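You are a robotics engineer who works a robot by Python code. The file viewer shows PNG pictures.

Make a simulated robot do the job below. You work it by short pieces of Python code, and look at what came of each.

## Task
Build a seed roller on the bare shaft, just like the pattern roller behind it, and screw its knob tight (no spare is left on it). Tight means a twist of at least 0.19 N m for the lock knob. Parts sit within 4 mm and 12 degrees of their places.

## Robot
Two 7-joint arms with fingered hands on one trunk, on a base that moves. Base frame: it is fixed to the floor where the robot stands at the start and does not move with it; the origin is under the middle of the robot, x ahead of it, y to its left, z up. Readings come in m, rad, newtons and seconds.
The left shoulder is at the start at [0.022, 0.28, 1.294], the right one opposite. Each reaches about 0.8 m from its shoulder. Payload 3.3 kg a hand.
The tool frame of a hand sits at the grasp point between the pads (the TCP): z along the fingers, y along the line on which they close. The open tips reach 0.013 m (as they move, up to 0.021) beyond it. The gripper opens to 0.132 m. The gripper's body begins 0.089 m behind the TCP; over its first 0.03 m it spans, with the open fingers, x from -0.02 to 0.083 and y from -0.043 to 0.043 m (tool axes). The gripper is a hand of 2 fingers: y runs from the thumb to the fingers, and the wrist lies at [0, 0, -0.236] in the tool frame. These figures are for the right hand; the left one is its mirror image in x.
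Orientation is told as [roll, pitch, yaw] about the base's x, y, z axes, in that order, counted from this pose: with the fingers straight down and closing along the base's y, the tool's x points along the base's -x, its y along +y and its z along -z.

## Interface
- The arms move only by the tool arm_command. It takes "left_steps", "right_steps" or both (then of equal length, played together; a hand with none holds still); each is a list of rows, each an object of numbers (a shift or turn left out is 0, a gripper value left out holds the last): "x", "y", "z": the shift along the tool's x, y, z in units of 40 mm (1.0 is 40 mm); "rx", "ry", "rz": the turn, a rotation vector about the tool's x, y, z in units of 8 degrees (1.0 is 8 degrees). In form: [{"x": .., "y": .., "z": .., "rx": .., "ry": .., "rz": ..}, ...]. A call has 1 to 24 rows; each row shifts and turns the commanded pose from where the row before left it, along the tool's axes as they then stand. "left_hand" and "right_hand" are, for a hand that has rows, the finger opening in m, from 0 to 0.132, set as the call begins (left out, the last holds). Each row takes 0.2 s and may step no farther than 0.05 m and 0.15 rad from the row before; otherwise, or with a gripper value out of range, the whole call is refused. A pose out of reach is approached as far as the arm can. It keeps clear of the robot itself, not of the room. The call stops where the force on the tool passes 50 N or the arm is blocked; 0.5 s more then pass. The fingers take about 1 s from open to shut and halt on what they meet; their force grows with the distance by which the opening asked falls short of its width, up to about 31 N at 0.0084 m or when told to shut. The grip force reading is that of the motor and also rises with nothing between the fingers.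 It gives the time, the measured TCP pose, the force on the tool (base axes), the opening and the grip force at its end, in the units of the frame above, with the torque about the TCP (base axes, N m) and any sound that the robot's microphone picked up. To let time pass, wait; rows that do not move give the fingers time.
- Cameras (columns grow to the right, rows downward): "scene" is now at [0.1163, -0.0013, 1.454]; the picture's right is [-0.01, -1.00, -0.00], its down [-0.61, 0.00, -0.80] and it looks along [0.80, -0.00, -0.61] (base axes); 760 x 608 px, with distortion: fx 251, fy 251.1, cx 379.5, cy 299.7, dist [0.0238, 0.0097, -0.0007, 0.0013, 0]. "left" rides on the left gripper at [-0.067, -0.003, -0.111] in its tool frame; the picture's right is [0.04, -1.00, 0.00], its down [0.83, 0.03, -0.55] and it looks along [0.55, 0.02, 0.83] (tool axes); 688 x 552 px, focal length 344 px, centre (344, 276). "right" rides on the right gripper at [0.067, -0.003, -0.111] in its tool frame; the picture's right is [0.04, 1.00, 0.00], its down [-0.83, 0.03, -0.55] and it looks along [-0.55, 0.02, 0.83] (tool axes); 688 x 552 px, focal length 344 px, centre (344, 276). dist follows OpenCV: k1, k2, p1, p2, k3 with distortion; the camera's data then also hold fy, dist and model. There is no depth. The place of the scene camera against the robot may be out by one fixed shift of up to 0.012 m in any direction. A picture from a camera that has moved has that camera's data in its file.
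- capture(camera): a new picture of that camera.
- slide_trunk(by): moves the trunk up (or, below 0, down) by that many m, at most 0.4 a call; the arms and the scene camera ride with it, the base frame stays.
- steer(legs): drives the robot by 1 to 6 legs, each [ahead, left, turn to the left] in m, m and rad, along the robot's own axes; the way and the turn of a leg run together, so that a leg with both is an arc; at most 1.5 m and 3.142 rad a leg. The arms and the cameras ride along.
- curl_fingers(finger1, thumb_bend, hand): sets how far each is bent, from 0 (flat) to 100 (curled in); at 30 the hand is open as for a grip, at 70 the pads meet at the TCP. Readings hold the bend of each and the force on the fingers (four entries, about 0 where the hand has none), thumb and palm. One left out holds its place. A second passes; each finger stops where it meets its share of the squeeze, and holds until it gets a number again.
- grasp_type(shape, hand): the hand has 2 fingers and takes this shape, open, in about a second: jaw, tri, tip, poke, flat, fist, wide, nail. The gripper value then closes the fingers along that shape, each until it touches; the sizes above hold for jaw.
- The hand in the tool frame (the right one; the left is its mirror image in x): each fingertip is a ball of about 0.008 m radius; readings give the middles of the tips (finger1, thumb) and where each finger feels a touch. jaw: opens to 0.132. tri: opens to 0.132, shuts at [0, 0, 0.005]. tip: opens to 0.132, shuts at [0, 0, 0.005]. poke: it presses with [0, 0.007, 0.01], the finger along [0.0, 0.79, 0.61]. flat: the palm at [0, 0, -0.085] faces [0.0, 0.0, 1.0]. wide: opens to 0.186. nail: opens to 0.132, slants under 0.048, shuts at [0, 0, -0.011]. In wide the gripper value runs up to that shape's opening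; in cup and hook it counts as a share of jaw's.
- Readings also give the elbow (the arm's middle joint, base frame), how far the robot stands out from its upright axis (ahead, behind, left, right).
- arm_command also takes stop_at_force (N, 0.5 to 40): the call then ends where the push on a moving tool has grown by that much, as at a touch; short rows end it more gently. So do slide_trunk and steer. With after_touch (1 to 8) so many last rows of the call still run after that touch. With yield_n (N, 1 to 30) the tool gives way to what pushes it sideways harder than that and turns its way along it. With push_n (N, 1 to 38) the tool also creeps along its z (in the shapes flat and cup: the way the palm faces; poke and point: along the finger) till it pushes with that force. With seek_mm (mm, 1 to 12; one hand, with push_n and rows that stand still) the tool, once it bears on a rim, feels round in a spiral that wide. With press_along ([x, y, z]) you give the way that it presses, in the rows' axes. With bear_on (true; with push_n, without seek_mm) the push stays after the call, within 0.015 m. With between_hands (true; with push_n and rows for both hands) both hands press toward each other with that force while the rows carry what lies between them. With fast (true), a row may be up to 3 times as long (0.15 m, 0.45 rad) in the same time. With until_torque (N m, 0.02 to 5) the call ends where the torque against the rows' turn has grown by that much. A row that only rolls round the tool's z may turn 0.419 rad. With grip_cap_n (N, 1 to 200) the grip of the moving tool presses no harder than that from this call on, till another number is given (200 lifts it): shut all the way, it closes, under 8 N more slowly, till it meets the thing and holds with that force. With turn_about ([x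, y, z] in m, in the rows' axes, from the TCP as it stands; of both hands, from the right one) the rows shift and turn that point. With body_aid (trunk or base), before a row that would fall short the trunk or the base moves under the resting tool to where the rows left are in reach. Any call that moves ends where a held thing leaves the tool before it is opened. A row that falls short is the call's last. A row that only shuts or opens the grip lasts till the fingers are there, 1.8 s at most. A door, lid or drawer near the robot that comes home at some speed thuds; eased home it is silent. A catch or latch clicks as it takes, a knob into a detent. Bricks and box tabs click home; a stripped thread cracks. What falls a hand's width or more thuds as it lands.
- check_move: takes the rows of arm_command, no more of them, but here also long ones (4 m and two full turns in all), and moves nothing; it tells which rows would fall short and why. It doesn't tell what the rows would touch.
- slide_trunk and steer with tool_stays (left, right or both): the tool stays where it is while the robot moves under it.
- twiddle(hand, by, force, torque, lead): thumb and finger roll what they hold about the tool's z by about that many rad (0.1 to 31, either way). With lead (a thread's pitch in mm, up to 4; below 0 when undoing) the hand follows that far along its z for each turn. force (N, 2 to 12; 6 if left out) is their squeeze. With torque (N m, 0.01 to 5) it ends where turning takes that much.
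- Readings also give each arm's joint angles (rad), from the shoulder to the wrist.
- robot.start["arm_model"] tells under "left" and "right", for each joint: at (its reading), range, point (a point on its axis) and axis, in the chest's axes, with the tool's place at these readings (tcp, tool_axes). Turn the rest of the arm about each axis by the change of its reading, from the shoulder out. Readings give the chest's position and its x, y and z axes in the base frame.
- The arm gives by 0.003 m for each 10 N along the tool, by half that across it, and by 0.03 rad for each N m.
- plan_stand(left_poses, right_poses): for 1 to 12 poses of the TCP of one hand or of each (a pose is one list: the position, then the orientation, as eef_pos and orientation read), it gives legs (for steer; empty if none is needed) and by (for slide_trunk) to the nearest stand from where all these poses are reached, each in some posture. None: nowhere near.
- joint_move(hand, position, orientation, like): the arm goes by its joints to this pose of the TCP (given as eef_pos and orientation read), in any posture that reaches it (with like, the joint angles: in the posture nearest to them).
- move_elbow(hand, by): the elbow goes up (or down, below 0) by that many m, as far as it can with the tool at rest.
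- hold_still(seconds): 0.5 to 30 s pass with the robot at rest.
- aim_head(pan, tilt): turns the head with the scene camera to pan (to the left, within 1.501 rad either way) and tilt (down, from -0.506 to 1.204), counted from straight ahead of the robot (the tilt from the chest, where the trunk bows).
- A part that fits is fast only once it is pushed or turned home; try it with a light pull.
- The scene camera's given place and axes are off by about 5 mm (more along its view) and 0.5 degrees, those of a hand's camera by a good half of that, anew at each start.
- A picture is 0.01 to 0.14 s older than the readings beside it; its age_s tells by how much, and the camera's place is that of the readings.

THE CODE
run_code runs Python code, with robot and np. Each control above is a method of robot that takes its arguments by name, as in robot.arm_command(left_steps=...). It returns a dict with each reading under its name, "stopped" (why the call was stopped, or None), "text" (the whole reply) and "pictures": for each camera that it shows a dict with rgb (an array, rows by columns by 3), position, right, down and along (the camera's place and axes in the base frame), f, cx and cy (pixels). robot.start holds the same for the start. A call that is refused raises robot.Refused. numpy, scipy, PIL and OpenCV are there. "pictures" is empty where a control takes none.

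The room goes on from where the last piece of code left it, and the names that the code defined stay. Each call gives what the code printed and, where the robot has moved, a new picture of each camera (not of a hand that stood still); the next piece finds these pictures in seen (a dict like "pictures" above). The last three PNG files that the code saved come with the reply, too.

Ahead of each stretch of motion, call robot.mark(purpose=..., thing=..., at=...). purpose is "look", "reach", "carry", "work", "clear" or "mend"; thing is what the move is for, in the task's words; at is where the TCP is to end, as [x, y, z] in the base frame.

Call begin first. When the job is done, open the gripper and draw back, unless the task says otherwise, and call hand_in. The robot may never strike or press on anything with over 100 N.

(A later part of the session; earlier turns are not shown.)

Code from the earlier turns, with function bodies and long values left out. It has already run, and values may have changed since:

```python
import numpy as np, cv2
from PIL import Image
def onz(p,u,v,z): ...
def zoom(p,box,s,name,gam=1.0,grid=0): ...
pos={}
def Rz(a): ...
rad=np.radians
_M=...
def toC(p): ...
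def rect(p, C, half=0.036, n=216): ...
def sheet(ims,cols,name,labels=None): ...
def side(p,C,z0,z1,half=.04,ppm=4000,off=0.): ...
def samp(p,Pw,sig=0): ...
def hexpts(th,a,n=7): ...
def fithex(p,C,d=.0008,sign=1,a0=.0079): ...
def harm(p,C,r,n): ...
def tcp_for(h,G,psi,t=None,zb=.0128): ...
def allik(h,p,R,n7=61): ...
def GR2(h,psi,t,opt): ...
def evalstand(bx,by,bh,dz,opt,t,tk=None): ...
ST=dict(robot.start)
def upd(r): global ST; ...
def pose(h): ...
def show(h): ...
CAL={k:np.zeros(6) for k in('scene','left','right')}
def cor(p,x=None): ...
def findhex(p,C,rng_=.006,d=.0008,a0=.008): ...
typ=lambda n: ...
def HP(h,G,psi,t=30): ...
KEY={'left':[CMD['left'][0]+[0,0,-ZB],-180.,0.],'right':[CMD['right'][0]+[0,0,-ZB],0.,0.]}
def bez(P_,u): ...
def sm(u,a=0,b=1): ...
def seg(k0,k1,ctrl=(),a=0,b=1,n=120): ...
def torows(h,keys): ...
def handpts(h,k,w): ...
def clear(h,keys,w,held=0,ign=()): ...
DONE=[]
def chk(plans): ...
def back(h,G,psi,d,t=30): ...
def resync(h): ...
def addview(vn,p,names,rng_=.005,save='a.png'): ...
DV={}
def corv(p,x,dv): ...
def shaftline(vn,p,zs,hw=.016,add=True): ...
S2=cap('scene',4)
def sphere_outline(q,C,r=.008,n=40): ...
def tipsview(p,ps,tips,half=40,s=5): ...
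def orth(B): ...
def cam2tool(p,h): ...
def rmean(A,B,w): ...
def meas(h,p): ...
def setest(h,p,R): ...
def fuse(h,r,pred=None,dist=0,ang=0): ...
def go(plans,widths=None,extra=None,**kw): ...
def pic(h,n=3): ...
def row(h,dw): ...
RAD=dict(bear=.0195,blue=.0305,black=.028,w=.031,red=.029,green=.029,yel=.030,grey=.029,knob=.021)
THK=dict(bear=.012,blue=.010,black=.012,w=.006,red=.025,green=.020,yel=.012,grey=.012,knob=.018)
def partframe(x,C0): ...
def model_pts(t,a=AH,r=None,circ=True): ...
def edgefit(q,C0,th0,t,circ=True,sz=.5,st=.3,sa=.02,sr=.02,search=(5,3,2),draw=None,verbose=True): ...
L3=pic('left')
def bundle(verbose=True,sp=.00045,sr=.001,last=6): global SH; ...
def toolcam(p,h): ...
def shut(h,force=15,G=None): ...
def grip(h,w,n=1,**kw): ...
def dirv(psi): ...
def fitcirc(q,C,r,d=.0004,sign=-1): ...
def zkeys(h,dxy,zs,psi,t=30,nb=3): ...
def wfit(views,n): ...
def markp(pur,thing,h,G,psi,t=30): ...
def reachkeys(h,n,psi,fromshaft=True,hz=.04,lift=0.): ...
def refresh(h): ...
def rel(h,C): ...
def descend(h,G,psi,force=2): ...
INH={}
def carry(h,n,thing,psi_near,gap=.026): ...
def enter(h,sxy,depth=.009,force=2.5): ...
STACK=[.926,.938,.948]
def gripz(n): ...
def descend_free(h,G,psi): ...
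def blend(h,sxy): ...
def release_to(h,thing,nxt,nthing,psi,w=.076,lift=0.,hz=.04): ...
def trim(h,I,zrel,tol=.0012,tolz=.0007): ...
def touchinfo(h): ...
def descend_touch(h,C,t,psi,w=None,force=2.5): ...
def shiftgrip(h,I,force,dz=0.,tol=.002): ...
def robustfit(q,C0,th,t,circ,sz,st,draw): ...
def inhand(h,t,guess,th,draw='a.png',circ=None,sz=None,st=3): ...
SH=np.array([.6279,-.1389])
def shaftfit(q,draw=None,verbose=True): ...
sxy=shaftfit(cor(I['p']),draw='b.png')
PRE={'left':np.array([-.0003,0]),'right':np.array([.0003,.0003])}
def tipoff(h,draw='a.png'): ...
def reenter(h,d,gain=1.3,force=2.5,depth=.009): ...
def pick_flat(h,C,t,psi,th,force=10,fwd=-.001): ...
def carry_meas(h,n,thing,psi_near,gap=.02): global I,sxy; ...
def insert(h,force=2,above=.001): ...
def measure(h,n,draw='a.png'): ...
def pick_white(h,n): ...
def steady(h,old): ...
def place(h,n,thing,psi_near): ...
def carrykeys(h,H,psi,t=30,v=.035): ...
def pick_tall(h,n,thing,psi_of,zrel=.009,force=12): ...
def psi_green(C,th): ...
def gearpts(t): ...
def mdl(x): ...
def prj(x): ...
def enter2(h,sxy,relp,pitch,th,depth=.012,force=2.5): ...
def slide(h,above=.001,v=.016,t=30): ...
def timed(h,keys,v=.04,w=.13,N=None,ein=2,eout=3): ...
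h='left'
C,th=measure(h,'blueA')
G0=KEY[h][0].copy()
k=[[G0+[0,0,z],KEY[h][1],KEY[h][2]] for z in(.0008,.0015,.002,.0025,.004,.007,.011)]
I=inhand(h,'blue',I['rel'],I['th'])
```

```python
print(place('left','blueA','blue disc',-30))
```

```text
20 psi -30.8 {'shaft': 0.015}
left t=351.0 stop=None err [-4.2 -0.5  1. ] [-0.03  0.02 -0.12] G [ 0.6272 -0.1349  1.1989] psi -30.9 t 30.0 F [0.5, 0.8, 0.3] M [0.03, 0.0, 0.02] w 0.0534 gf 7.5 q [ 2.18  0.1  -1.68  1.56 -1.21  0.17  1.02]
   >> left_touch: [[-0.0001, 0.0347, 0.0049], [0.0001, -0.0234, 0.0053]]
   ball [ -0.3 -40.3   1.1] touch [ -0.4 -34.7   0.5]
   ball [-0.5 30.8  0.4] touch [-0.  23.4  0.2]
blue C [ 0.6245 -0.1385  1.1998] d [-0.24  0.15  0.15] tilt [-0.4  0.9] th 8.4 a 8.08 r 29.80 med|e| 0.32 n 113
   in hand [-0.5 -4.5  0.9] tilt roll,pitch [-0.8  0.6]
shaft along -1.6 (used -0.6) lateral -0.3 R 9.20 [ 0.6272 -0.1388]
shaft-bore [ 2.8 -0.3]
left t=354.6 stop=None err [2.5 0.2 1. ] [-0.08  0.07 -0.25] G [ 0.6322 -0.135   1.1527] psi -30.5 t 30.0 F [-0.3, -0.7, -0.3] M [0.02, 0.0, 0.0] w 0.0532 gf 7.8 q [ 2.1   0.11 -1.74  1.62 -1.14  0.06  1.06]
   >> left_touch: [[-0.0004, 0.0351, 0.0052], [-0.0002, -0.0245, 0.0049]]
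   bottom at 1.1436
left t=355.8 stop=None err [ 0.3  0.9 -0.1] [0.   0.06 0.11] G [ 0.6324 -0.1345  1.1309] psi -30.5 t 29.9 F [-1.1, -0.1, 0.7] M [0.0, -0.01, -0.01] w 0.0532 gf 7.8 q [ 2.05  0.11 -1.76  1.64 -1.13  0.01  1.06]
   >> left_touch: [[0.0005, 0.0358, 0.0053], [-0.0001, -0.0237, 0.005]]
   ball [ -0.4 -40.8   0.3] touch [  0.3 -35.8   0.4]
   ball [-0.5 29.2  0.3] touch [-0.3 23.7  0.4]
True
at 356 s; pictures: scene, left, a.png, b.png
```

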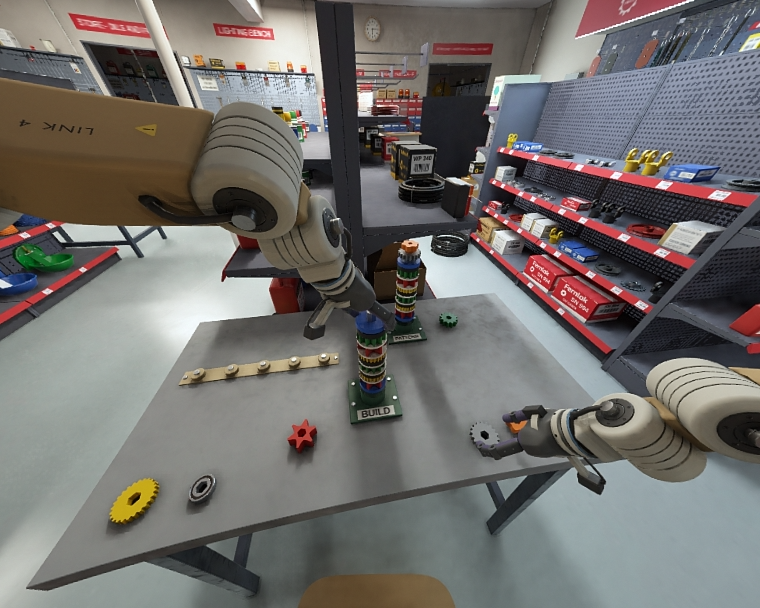

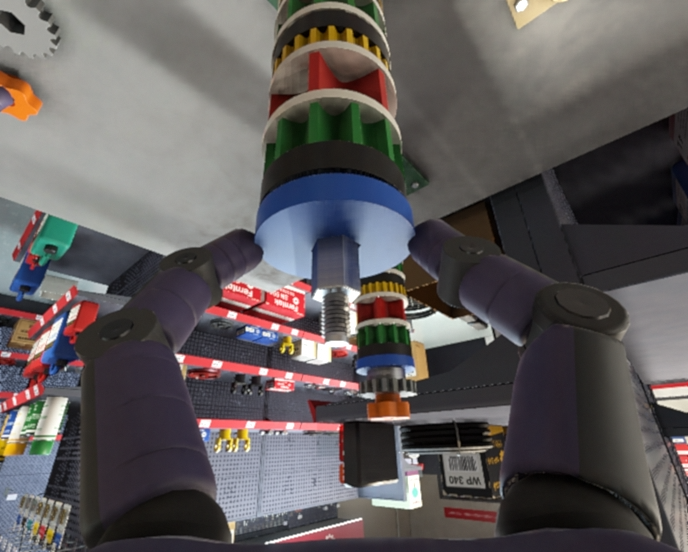

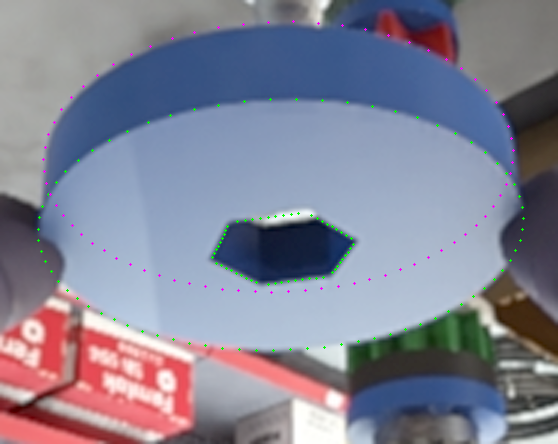

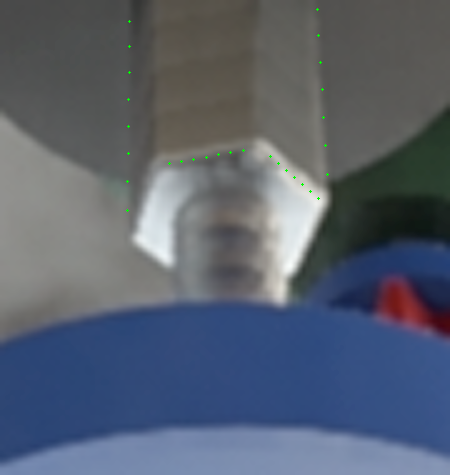

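```python
k,_=reachkeys('left','bearA',-70); chk({'left':k})
markp('clear','blue disc',h,*KEY[h]); grip(h,.076,grip_cap_n=12); STACK.append(STACK[-1]+THK['blue'])
k,G=reachkeys(h,'bearA',-70); print(len(k),clear(h,k[1:],.076))
markp('reach','second bearing',h,G,-70); go({h:k})
C,th=measure(h,'bearA')
```

```text
every row is in reach
left fingertips at the last pose, as now bent (base frame): [[0.404, 0.168, 0.93], [0.47, 0.192, 0.93]]
left t=357.0 None err [-0.9 -0.3 -0.3] w 0.078 gf 0.1 F [-0.5, -0.6, -0.6] tips [[0.0, 0.0464, 0.0048], [-0.0001, -0.0461, 0.005]] [0.1, 0.1, 0.1, 0.0, 0.1, 0.0]
16 {'stack': 0.007}
left t=361.4 stop=None err [-1.9  2.6  0.9] [0.13 0.1  0.2 ] G [0.441  0.1837 0.9301] psi -69.8 t 29.9 F [-0.3, 0.0, 0.2] M [-0.02, 0.03, -0.04] w 0.0777 gf 0.0 q [ 1.55  1.51 -1.96  2.18 -0.79  0.06 -0.63]
bear C [0.4468 0.173  0.8936] d [-0.74  1.91  1.4 ] tilt [-0.3  0. ] th 32.4 a 8.07 r 19.44 med|e| 0.47 n 107
   rel [ 12.1   1.7 -36.6]
at 361 s; pictures: scene, left, a.png
```

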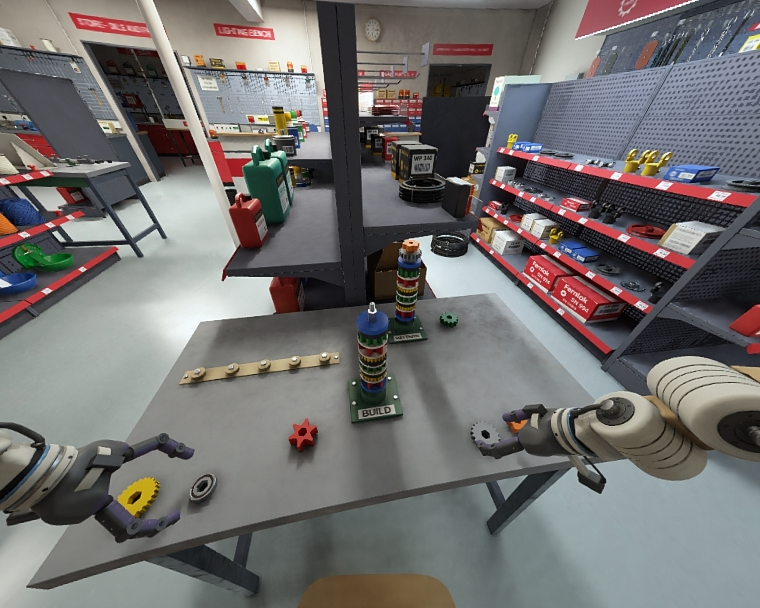

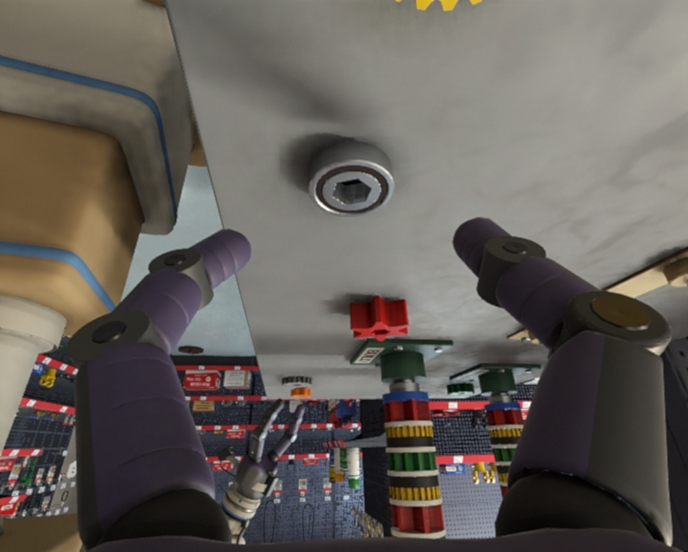

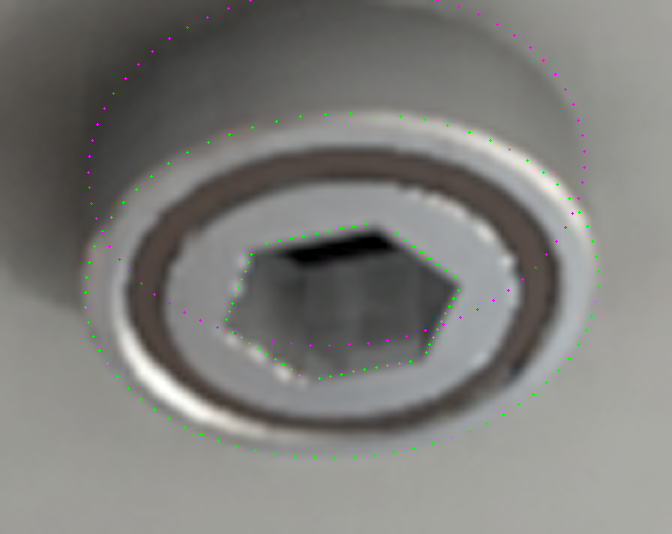

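```python
RAD['bear']=.0170
_=edgefit(corv(L3,CAL['left'],DV['L3']),pos['bearB'],5,'bear',sz=.01,sr=1,search=(3,2,2)); RAD['bear']=_[2][7]*1e-3
def robustfit(q,C0,th,t,circ,sz,st,draw):
    C,R_,x=edgefit(q,C0,th,t,circ=circ and t!='bear',sz=min(sz,.4),st=min(st,1),search=(9,6,3),verbose=False)
    o=q['position']; C1=o+(C-o)*(C0[2]-o[2])/(C[2]-o[2])
    return edgefit(q,C1,x[5],t,circ=circ,sz=sz,st=st,search=(4,3,2,2) if t!='bear' else (2.5,2,1.5),draw=draw)
C,th=measure(h,'bearA')
descend_touch(h,C-dirv(-70)*.001,'bear',-70,w=.056)
I=inhand(h,'bear',[0,0,.0022],th,st=.3)
g=shiftgrip(h,I,12)
I=inhand(h,'bear',g,th)
```

```text
bear C [0.5001 0.0864 0.8922] d [-0.06  0.18  0.  ] tilt [0.3 0.1] th 4.9 a 8.08 r 16.99 med|e| 0.19 n 126
bear C [0.4479 0.1702 0.8912] d [ 0.37 -0.7  -0.92] tilt [ 0.1 -0.4] th 33.4 a 8.08 r 16.99 med|e| 0.25 n 126
   rel [ 15.1   1.8 -38.9]
left t=364.6 stop=stopped in row 11 (left hand): the force on the tool changed by as much as was asked; the commanded pose now lies on the row's line, as far along as the tool got err [0. 0. 0.] [0. 0. 0.] G [0.4483 0.1686 0.89  ] psi -69.8 t 29.9 F [-0.8, 0.7, 1.8] M [-0.04, 0.07, -0.04] w 0.0559 gf 0.0 q [ 1.44  1.38 -2.05  2.09 -0.6  -0.   -0.67]
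   >> left_touch: [[-0.0046, 0.0365, 0.0153], -]
bear C [0.4467 0.1695 0.8914] d [ 0.39 -0.81 -0.71] tilt [ 0.4 -0.5] th 33.1 a 8.08 r 16.99 med|e| 0.29 n 126
   in hand [-1.4 -1.2  1.5] tilt roll,pitch [0.6 0.2]
left t=366.1 None err [-0.1 -0.1 -0.4] w 0.0372 gf 5.4 F [0.6, 0.4, -0.5] tips [[-0.0001, 0.0263, 0.0049], [0.0, -0.0249, 0.0043]] [7.0, 0.0, 0.0, 0.0, 6.4, 0.0]
   ball [ -0.4 -26.3   0.4] touch [ -1.1 -20.3  -0.1]
   ball [-0.6 24.9  1.1] touch [-0.3 19.3  2.1]
bear C [0.4474 0.1702 0.8916] d [-0.24  0.92  0.33] tilt [ 0.9 -1.2] th 33.5 a 8.08 r 16.99 med|e| 0.28 n 125
   in hand [-1.8 -0.3  1.8] tilt roll,pitch [1.4 0.4]
at 366 s; pictures: scene, left, a.png
```

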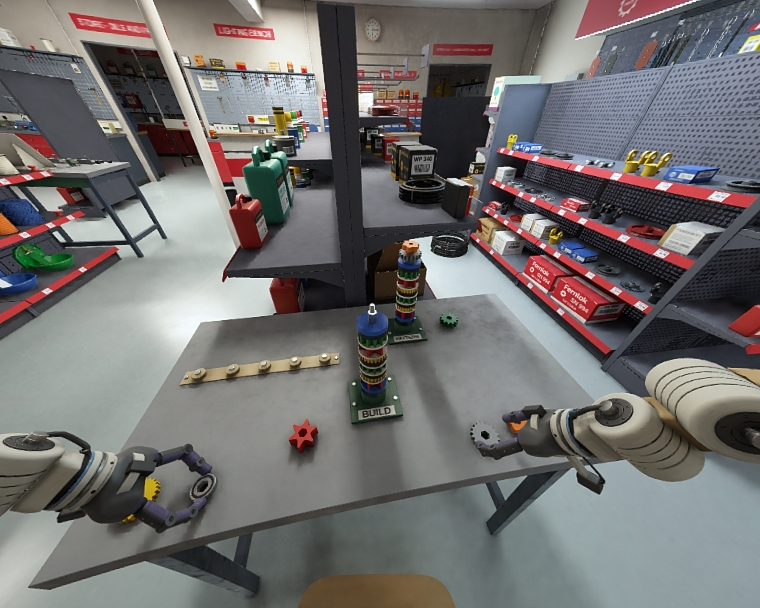

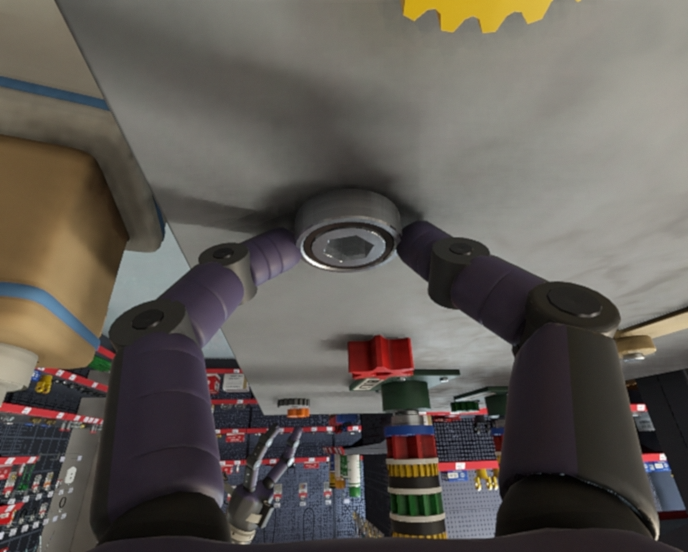

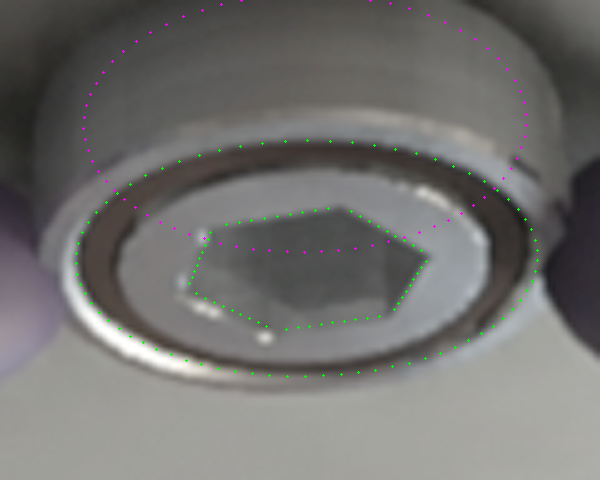

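```python
INH['left']['rel']=np.array([-.0022,-.0002,.0021]); INH['left']['dth']=32.6-KEY['left'][1]
print(place('left','bearA','second bearing',-33))
```

```text
21 psi -33.4 {'shaft': 0.016}
left t=371.5 stop=None err [-1.5  0.3 -1.6] [-0.22 -0.15 -0.46] G [ 0.6283 -0.1397  1.197 ] psi -33.8 t 30.2 F [-0.1, 0.2, -0.7] M [-0.01, -0.01, -0.01] w 0.0365 gf 11.9 q [ 2.16  0.11 -1.68  1.55 -1.19  0.16  0.96]
   >> left_touch: [[-0.0004, 0.0212, 0.0051], [0.0003, -0.0188, 0.0042]]
   ball [ -0.4 -26.3   0.5] touch [ -0.5 -21.2   0.2]
   ball [-1.1 23.9  1.6] touch [-0.4 18.8  1.2]
bear C [ 0.6263 -0.1391  1.1992] d [-0.3   0.26  0.17] tilt [-0.3 -0.3] th 8.1 a 8.07 r 17.00 med|e| 0.16 n 126
   in hand [-2.1 -0.6  2.3] tilt roll,pitch [-0.1 -0.4]
shaft along -2.0 (used -0.6) lateral 0.1 R 9.05 [ 0.6275 -0.1385]
shaft-bore [1.2 0.6]
left t=375.0 stop=None err [0.3 1.  1.3] [0.1  0.21 0.03] G [ 0.6294 -0.1384  1.1531] psi -32.9 t 30.1 F [0.9, -0.8, -0.8] M [-0.05, 0.01, 0.01] w 0.0365 gf 11.9 q [ 2.1   0.11 -1.74  1.62 -1.13  0.07  1.02]
   >> left_touch: [[-0.0005, 0.0197, 0.0048], [0.0006, -0.0187, 0.0038]]
   bottom at 1.1434
left t=375.9 stop=None err [ 0.3 -0.9  0.6] [-0.05  0.15  0.06] G [ 0.6295 -0.1388  1.1418] psi -32.9 t 30.0 F [0.1, -0.1, -0.6] M [0.0, -0.02, 0.03] w 0.0365 gf 12.1 q [ 2.07  0.11 -1.74  1.64 -1.12  0.04  1.02]
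   >> left_touch: [[0.0009, 0.0207, 0.0051], [0.0001, -0.0187, 0.0042]]
   ball [ -0.4 -26.3   0.5] touch [  0.6 -20.7   0.8]
   ball [-1.1 23.9  1.7] touch [-0.6 18.7  1.2]
True
at 376 s; pictures: scene, left, a.png, b.png
```

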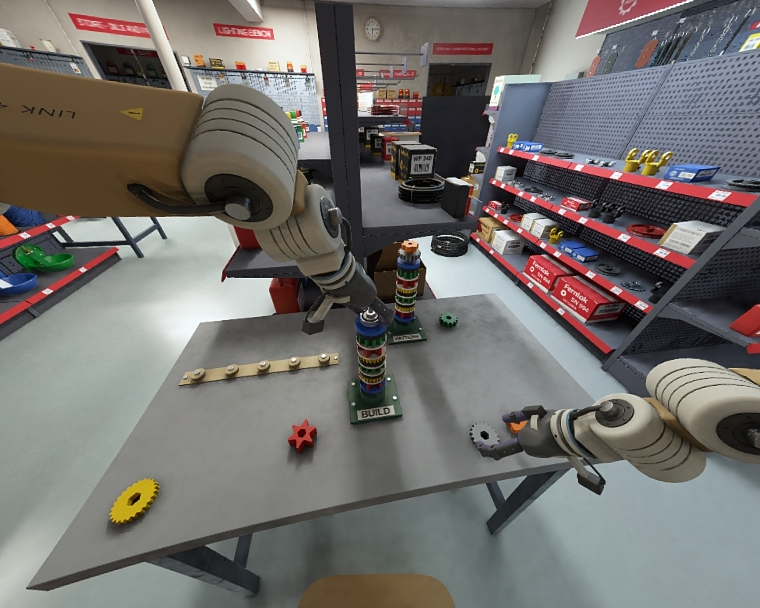

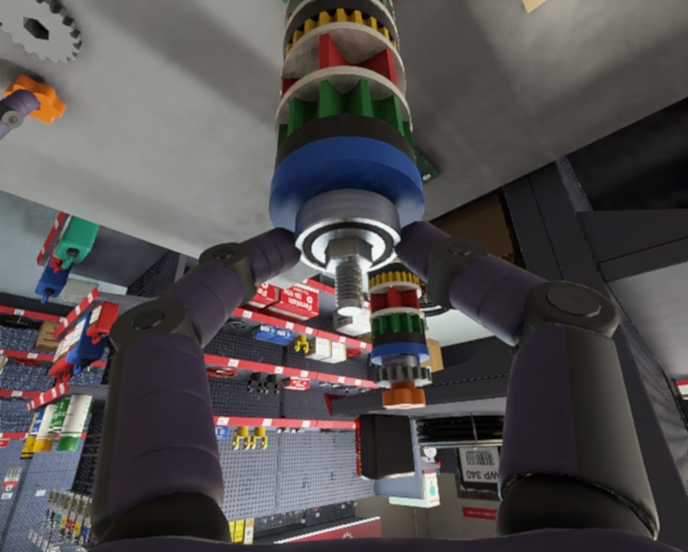

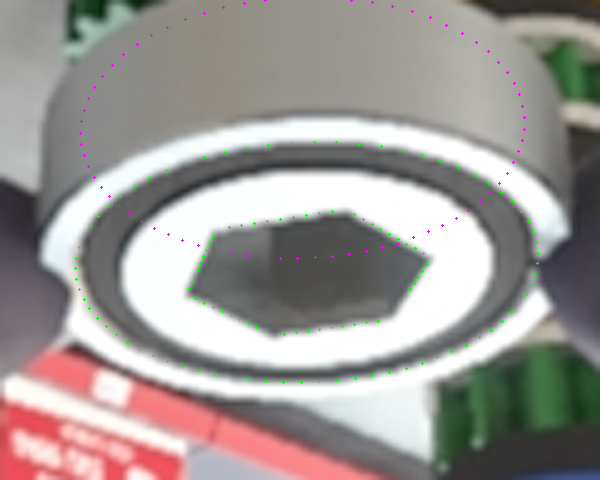

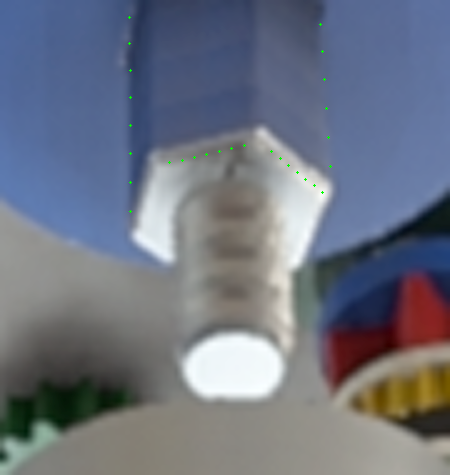

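```python
print(ST['robot x, y, heading'],ST['chest position'],ST['trunk travel left (down, up)'])
def knobmargin(bx,by,bh,dz,z):
    Rb=Rz(rad(bh)); c=np.array([bx,by,0])+Rb@np.array([.0058,0,1.294+dz]); R=GR2('right',0,0,'A')
    best=(-1,)
    for ps in(bh,bh+60):
        R=GR2('right',ps,0,'A'); o=allik('right',Rb.T@(np.r_[SH,z]-c)+np.array([-.004,.001,.005]),Rb.T@R,121)
        if len(o)==0: continue
        o=o[o[:,0]>.9]
        if len(o)==0: continue
        m=np.minimum(o[:,:6]-_M['right']['rg'][:6,0],_M['right']['rg'][:6,1]-o[:,:6]).min(1); b=o[m.argmax()]
        best=max(best,(round(m.max(),2),b[:6].round(2).tolist(),round(b[6]+rad(ps-bh),2)))
    return best
for bx,by,bh in[(.16,-.144,0),(.16,-.144,20),(.16,-.144,30),(.16,-.144,40),(.2,-.144,30),(.2,-.05,15),(.22,-.1,20),(.2,.0,9)]:
    for dz in(0,.1,.17):
        print((bx,by,bh,dz),knobmargin(bx,by,bh,dz,1.175),knobmargin(bx,by,bh,dz,1.21)[0])
refresh('right'); p=pic('right'); q=cor(p)
zoom(p,(50,70,220,220),6,'a.png',.8,10)
Image.fromarray(rect(q,[.5525,-.4534,.902],n=720)).save('b.png')
```

```text
[0.1602, -0.1438, 0.0] [0.1661, -0.1459, 1.2906] [-0.574, 0.187]
(0.16, -0.144, 0, 0) (-1,) -1
(0.16, -0.144, 0, 0.1) (-1,) -1
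(0.16, -0.144, 0, 0.17) (-1,) -1
(0.16, -0.144, 20, 0) (np.float64(0.27), [2.36, 0.04, -2.3, 1.32, -1.12, 0.93], np.float64(1.2)) 0.22
(0.16, -0.144, 20, 0.1) (np.float64(0.37), [2.13, 0.12, -2.2, 1.45, -1.09, 0.61], np.float64(1.3)) 0.32
(0.16, -0.144, 20, 0.17) (np.float64(0.39), [1.94, 0.14, -2.17, 1.44, -1.07, 0.43], np.float64(1.3)) 0.38
(0.16, -0.144, 30, 0) (np.float64(0.26), [2.46, 0.3, -2.31, 1.64, -1.12, 0.81], np.float64(1.2)) 0.25
(0.16, -0.144, 30, 0.1) (np.float64(0.32), [2.21, 0.38, -2.24, 1.75, -1.07, 0.51], np.float64(1.3)) 0.31
(0.16, -0.144, 30, 0.17) (np.float64(0.34), [2.02, 0.4, -2.23, 1.74, -1.04, 0.33], np.float64(1.3)) 0.35
(0.16, -0.144, 40, 0) (np.float64(0.21), [2.6, 0.54, -2.36, 1.89, -1.17, 0.74], np.float64(1.15)) 0.18
(0.16, -0.144, 40, 0.1) (np.float64(0.29), [2.31, 0.64, -2.28, 2.01, -1.13, 0.43], np.float64(1.25)) 0.19
(0.16, -0.144, 40, 0.17) (np.float64(0.3), [2.09, 0.66, -2.27, 2.0, -1.08, 0.23], np.float64(1.25)) 0.32
(0.2, -0.144, 30, 0) (np.float64(0.31), [2.48, 0.35, -2.18, 1.8, -1.15, 0.76], np.float64(1.35)) 0.32
(0.2, -0.144, 30, 0.1) (np.float64(0.37), [2.22, 0.4, -2.15, 1.91, -1.09, 0.46], np.float64(1.45)) 0.36
(0.2, -0.144, 30, 0.17) (np.float64(0.4), [2.02, 0.4, -2.16, 1.9, -1.07, 0.26], np.float64(1.45)) 0.37
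(0.2, -0.05, 15, 0) (np.float64(0.31), [2.48, 0.26, -2.26, 1.71, -1.07, 0.81], np.float64(1.35)) 0.31
(0.2, -0.05, 15, 0.1) (np.float64(0.33), [2.24, 0.31, -2.24, 1.82, -1.0, 0.51], np.float64(1.45)) 0.37
(0.2, -0.05, 15, 0.17) (np.float64(0.35), [1.97, 0.36, -2.1, 1.79, -1.12, 0.28], np.float64(1.4)) 0.34
(0.22, -0.1, 20, 0) (np.float64(0.38), [2.48, 0.26, -2.16, 1.78, -1.08, 0.79], np.float64(1.45)) 0.35
(0.22, -0.1, 20, 0.1) (np.float64(0.41), [2.23, 0.29, -2.16, 1.9, -1.02, 0.48], np.float64(1.55)) 0.36
(0.22, -0.1, 20, 0.17) (np.float64(0.38), [2.04, 0.28, -2.19, 1.89, -0.99, 0.29], np.float64(1.55)) 0.42
(0.2, 0.0, 9, 0) (np.float64(0.29), [2.43, 0.28, -2.21, 1.64, -1.18, 0.79], np.float64(1.25)) 0.28
(0.2, 0.0, 9, 0.1) (np.float64(0.33), [2.17, 0.35, -2.14, 1.75, -1.14, 0.49], np.float64(1.35)) 0.37
(0.2, 0.0, 9, 0.17) (np.float64(0.36), [1.97, 0.36, -2.13, 1.74, -1.1, 0.3], np.float64(1.35)) 0.33
at 376 s; pictures: a.png, b.png
```

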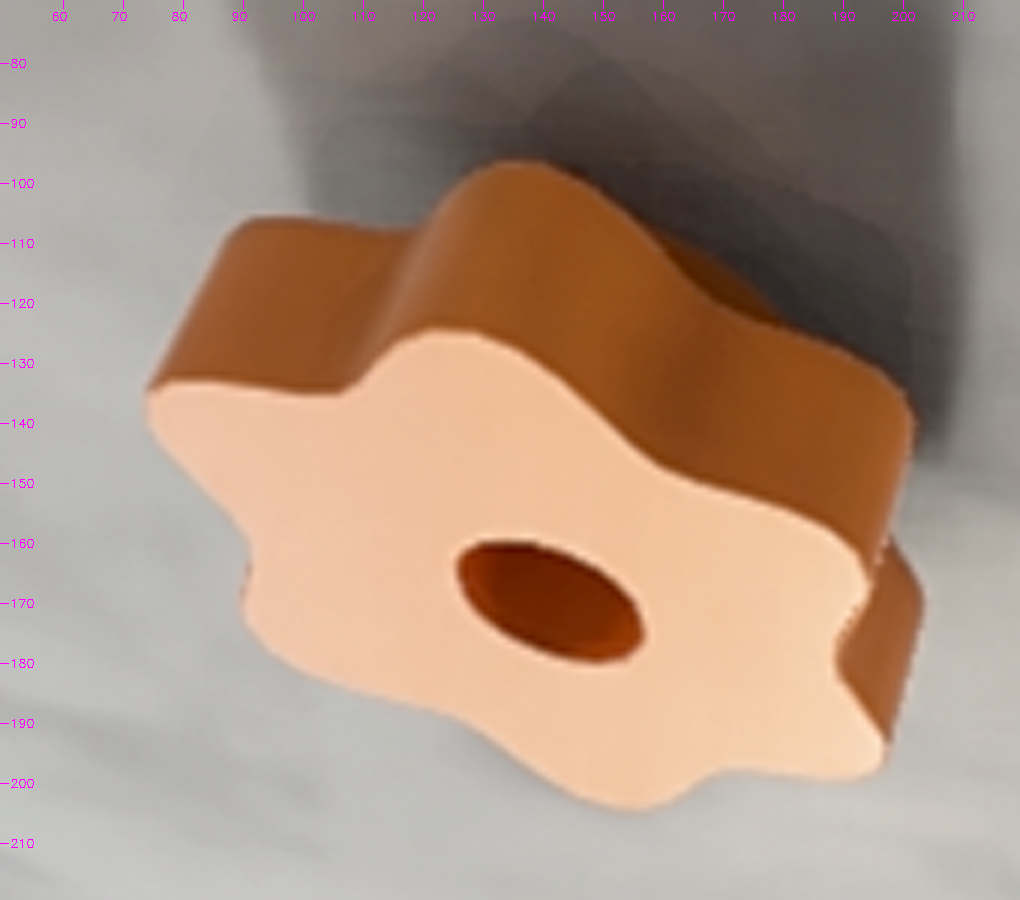

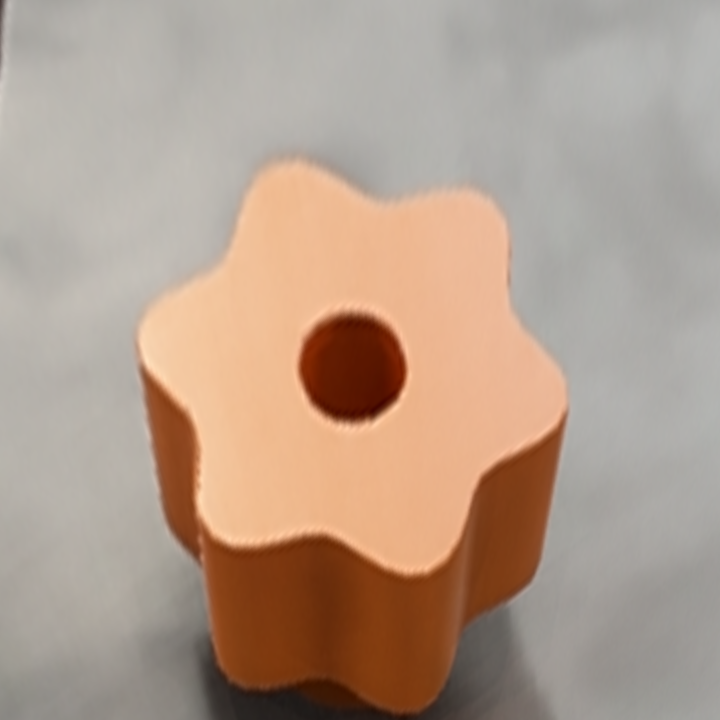

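```python
h='left'; markp('clear','second bearing',h,[.54,.04,1.10],-68)
grip(h,.066); STACK.append(STACK[-1]+THK['bear'])
G0=KEY[h][0]; k=timed(h,seg(KEY[h],[np.array([.54,.04,1.10]),-68,30],[G0-dirv(KEY[h][1])*.07+[0,0,.02]],.3,1),v=.03); print(len(k),clear(h,k[1:],.066))
go({h:k})
h='right'; C,th=measure(h,'grey'); p=pic(h); print(harm(cor(p),C,.027,18))
Image.fromarray(rect(cor(p),C,n=720)).save('b.png')
```

```text
left t=377.1 None err [-0.3  0.5  0.1] w 0.0644 gf 0.1 F [-0.2, -0.4, 0.0] tips [[-0.0002, 0.0406, 0.0048], [-0.0003, -0.0409, 0.0036]] [0.1, 0.1, 0.0, 0.1, 0.0, 0.0]
11 {'stack': 0.006}
left t=380.2 stop=None err [-1.  -0.4  0.1] [ 0.05 -0.02  0.13] G [0.5391 0.0396 1.1001] psi -67.9 t 30.0 F [0.3, -0.9, -0.5] M [-0.01, -0.01, 0.0] w 0.0652 gf 0.1 q [ 1.99  0.94 -1.76  2.15 -1.02  0.23  0.15]
grey C [ 0.5264 -0.3778  0.8922] d [ 0.  0. -0.] tilt [-0.2  0.1] th 44.5 a 8.08 r 29.00 med|e| 0.09 n 54
   rel [  9.   -0.4 -35.5]
(np.float64(14.3), np.float64(26.9))
at 380 s; pictures: scene, left, a.png, b.png
```

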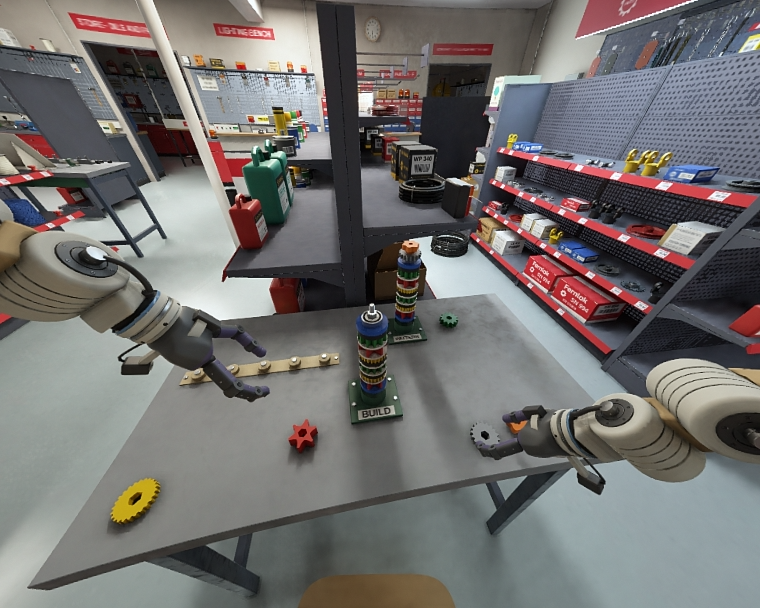

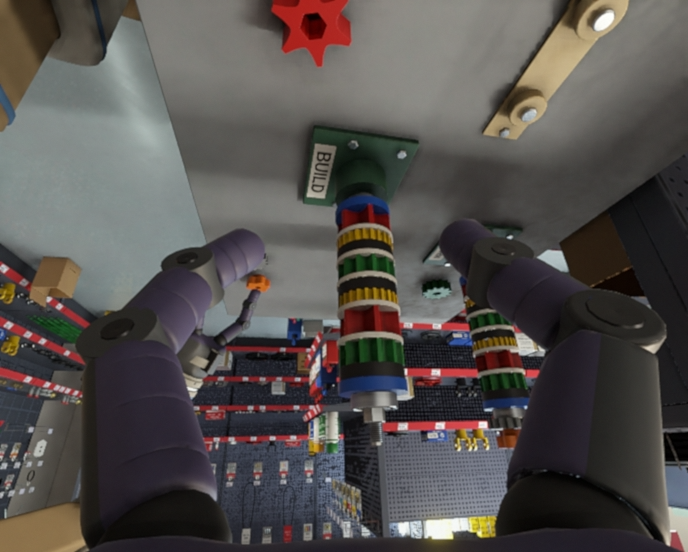

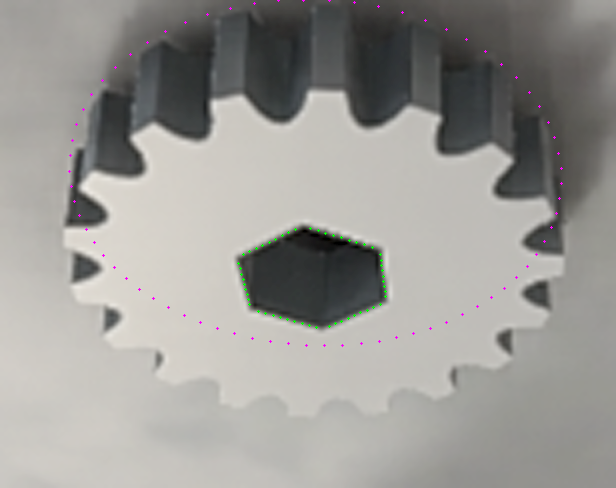

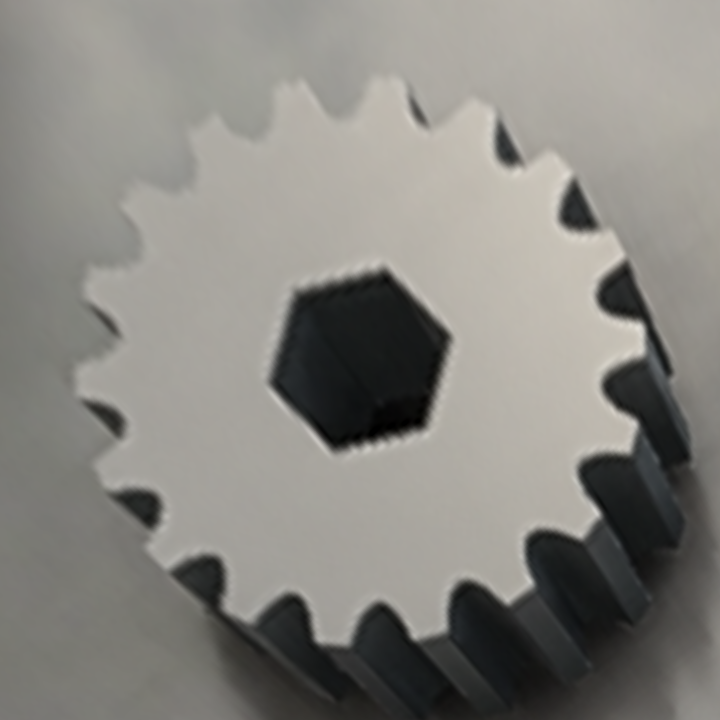

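```python
RAD['grey']=.0285
markp('reach','grey gear',h,np.r_[C[:2],.8895],34.4)
print(clear(h,[[np.r_[C[:2],.8895],34.4,30]],.072,ign=['grey']))
descend_touch(h,C-dirv(34.4)*.001,'grey',34.4,w=.067)
I=inhand(h,'grey',[0,0,.0025],th,st=.3)
g=shiftgrip(h,I,10)
I=inhand(h,'grey',g,th)
```

```text
{'knob': 0.002, 'table': 0.001}
right t=383.9 stop=stopped in row 14 (right hand): the force on the tool changed by as much as was asked; the commanded pose now lies on the row's line, as far along as the tool got err [0. 0. 0.] [0. 0. 0.] G [ 0.5256 -0.3786  0.8897] psi 34.5 t 30.2 F [0.0, -0.1, 1.4] M [0.04, 0.0, -0.02] w 0.0668 gf 0.1 q [ 1.38  1.01 -2.    2.17 -0.55 -0.6   0.21]
   >> right_touch: [[0.0052, 0.0424, 0.0135], -]
grey C [ 0.5266 -0.3774  0.8926] d [-0.59 -0.41  0.39] tilt [-0.2  0.1] th 44.4 a 8.09 r 28.50 med|e| 0.12 n 54
   in hand [1.5 0.4 2.9] tilt roll,pitch [-0.1  0.2]
right t=384.6 None err [ 0.2 -0.3  0.2] w 0.054 gf 0.2 F [-0.3, -1.3, 2.9] tips [[0.0002, 0.0339, 0.0048], [0.0004, -0.0345, 0.0053]] [0.8, 0.1, 0.1, 0.0, 2.1, 0.0]
   ball [-0.5 33.9  0.6] touch [ 1.2 33.9 -8.1]
   ball [ -0.4 -34.5  -0.1] touch [ -0.3 -37.4  -9. ]
grey C [ 0.5256 -0.3773  0.893 ] d [-0.35 -0.25  0.23] tilt [-0.6  0.3] th 44.1 a 8.08 r 28.50 med|e| 0.05 n 54
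   in hand [0.7 1.3 3.1] tilt roll,pitch [-0.3  0.6]
at 385 s; pictures: scene, right, a.png
```

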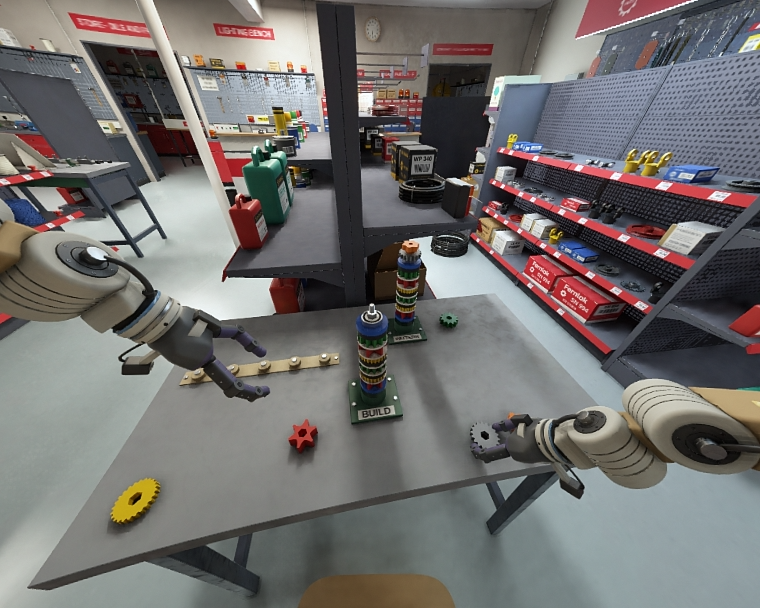

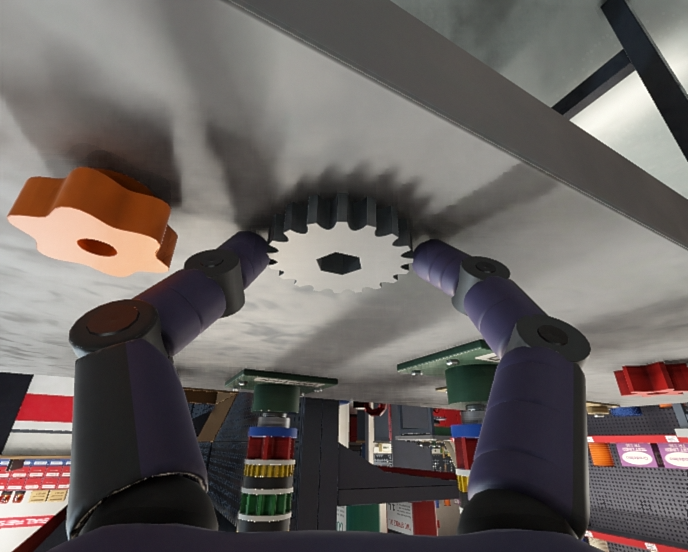

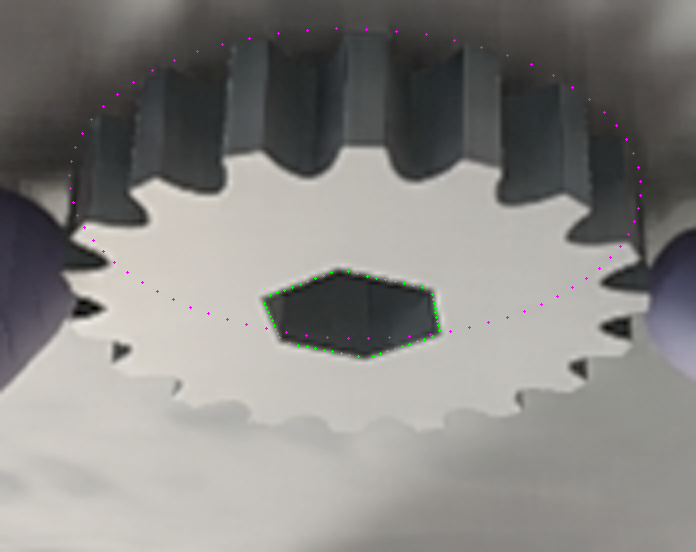

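```python
grip(h,0.,grip_cap_n=10); touchinfo(h)
I=inhand(h,'grey',[.001,.002,.003],th)
```

```text
right t=385.3 None err [-0.1 -0.  -0.2] w 0.0509 gf 10.0 F [0.4, -0.3, 1.0] tips [[-0.0002, 0.0339, 0.005], [0.0001, -0.0339, 0.0037]] [8.9, 0.0, 0.0, 0.0, 9.2, 0.0]
   ball [-0.1 33.9  0.6] touch [ 0.9 27.7 -0.7]
   ball [ -1.  -33.9   1.4] touch [  0.  -28.9   0.3]
grey C [ 0.5255 -0.3769  0.8931] d [-0.59 -0.42  0.38] tilt [-0.6  0.3] th 44.0 a 8.09 r 28.50 med|e| 0.08 n 54
   in hand [0.9 1.6 3.4] tilt roll,pitch [-0.3  0.5]
at 385 s; pictures: scene, right, a.png
```

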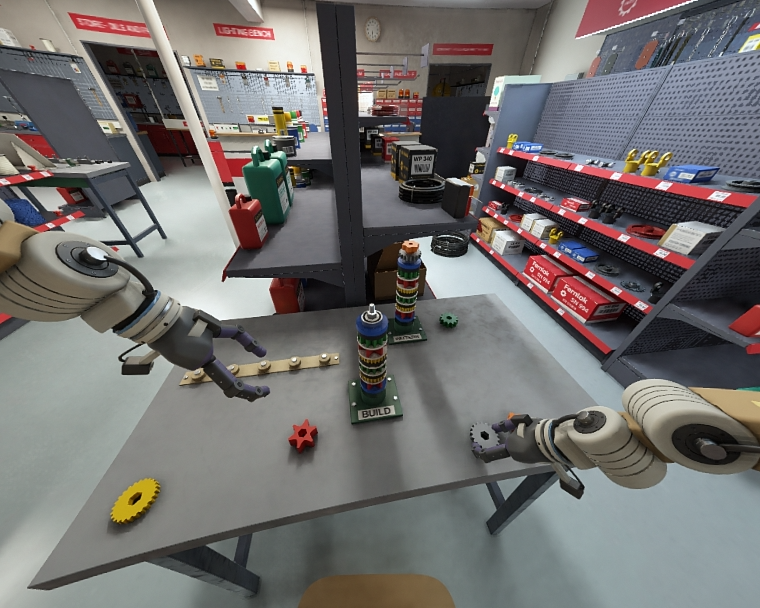

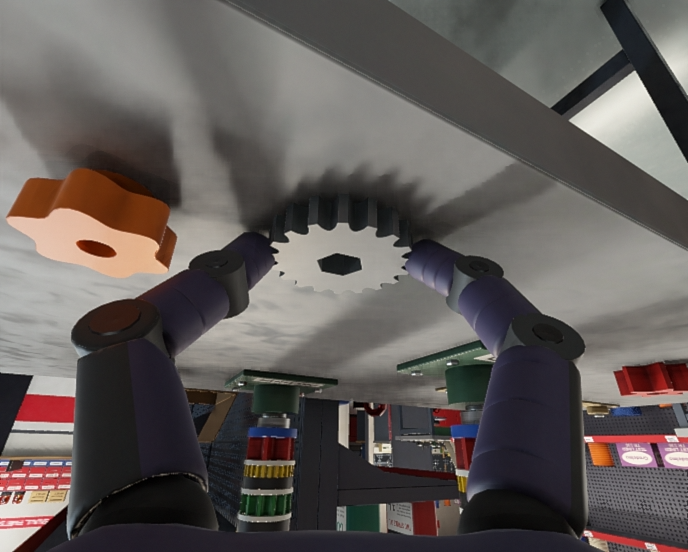

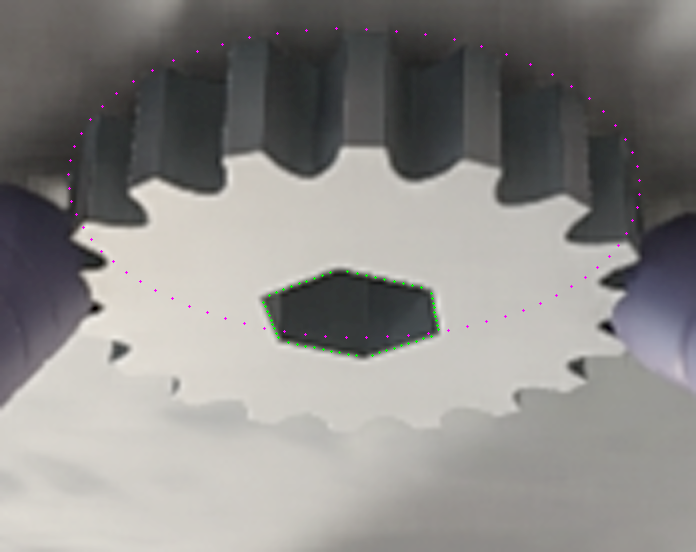

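```python
INH[h]['rel']=np.array([.0014,.0016,.003]); old=INH[h]['rel'].copy()
carry_meas(h,'grey','grey gear',57)
if steady(h,old):
    ok=enter(h,sxy+PRE[h]*.6,force=2.5,depth=.0105); touchinfo(h)
    refresh('left'); p=pic('left')
    Image.fromarray(side(cor(p),SH,1.09,1.19,off=.0,ppm=8000,half=.05)).save('c.png')
```

```text
19 psi 59.4 {'shaft': 0.015}
right t=387.4 stop=stopped in row 8 (right hand): the held thing left the tool; the commanded pose is now the measured one err [0. 0. 0.] [0. 0. 0.] G [ 0.5346 -0.3563  1.0565] psi 35.7 t 30.4 F [-0.1, 0.5, 0.3] M [0.01, 0.02, 0.0] w 0.0200 gf 0.0 q [ 1.92  0.94 -1.82  2.42 -1.09 -0.25  0.83]
   >> heard: thud
   ball [ 0.2 16.5 -0.1] touch [ 0.9 27.7 -0.8]
   ball [ -0.1 -20.1   0.1] touch [  0.  -28.9   0.4]
grey C [ 0.5318 -0.3558  1.0594] d [-0.22  1.05 -0.11] tilt [ 0.4 -0.2] th 41.3 a 8.08 r 28.50 med|e| 0.60 n 18
   in hand [-2.   2.1  2.9] tilt roll,pitch [ 0.2 -0.4]
shaft along 0.0 (used 0.0) lateral -3.0 R 9.05 [ 0.6304 -0.1406]
shaft-bore [ 98.6 215.2]
at 388 s; pictures: scene, right, a.png, b.png
```

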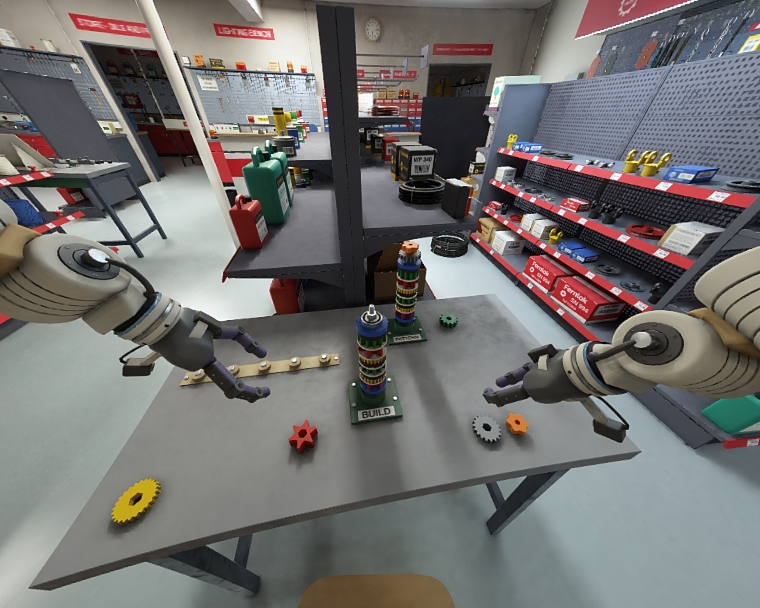

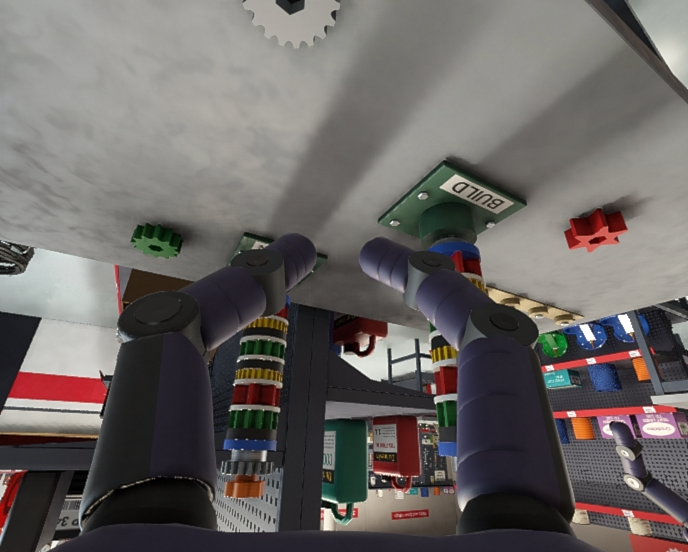

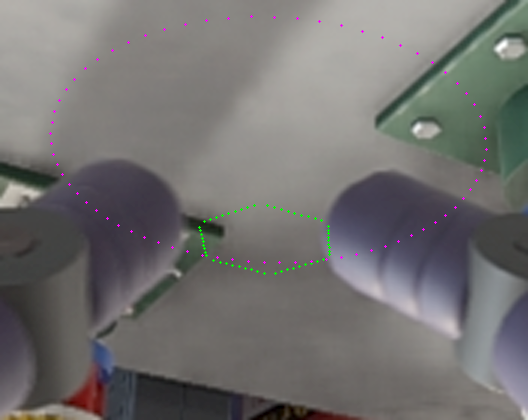

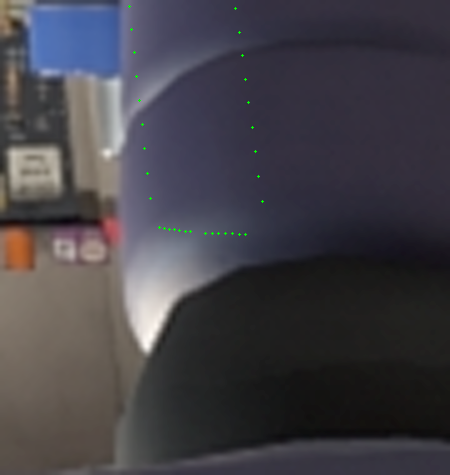

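```python
DONE.remove('grey'); ST.pop('right_touch',None)
p=pic('right'); q=cor(p); S8=pic('scene',6); qs=cor(S8)
g0=onz(qs,487,427.5,.8922); Cs,ths,a_,sc_=findhex(qs,g0); print('scene',Cs,ths,harm(qs,Cs,.0268,18))
g1=onz(q,291,0,.8922); print(g1,harm(q,Cs,.0268,18))
Image.fromarray(np.hstack([rect(qs,Cs+[0,-.025,0],.07,560),rect(q,Cs+[0,-.025,0],.07,560),rect(cor(S2),Cs+[0,-.025,0],.07,560)])).save('a.png')
print(onz(qs,517.5,422.5,.902))
```

```text
scene [ 0.5462 -0.3876  0.8922] 30.72754396621732 (np.float64(18.4), np.float64(18.0))
[ 0.5469 -0.3862  0.8922] (np.float64(18.8), np.float64(6.0))
[ 0.5511 -0.4536  0.902 ]
at 388 s; pictures: a.png
```

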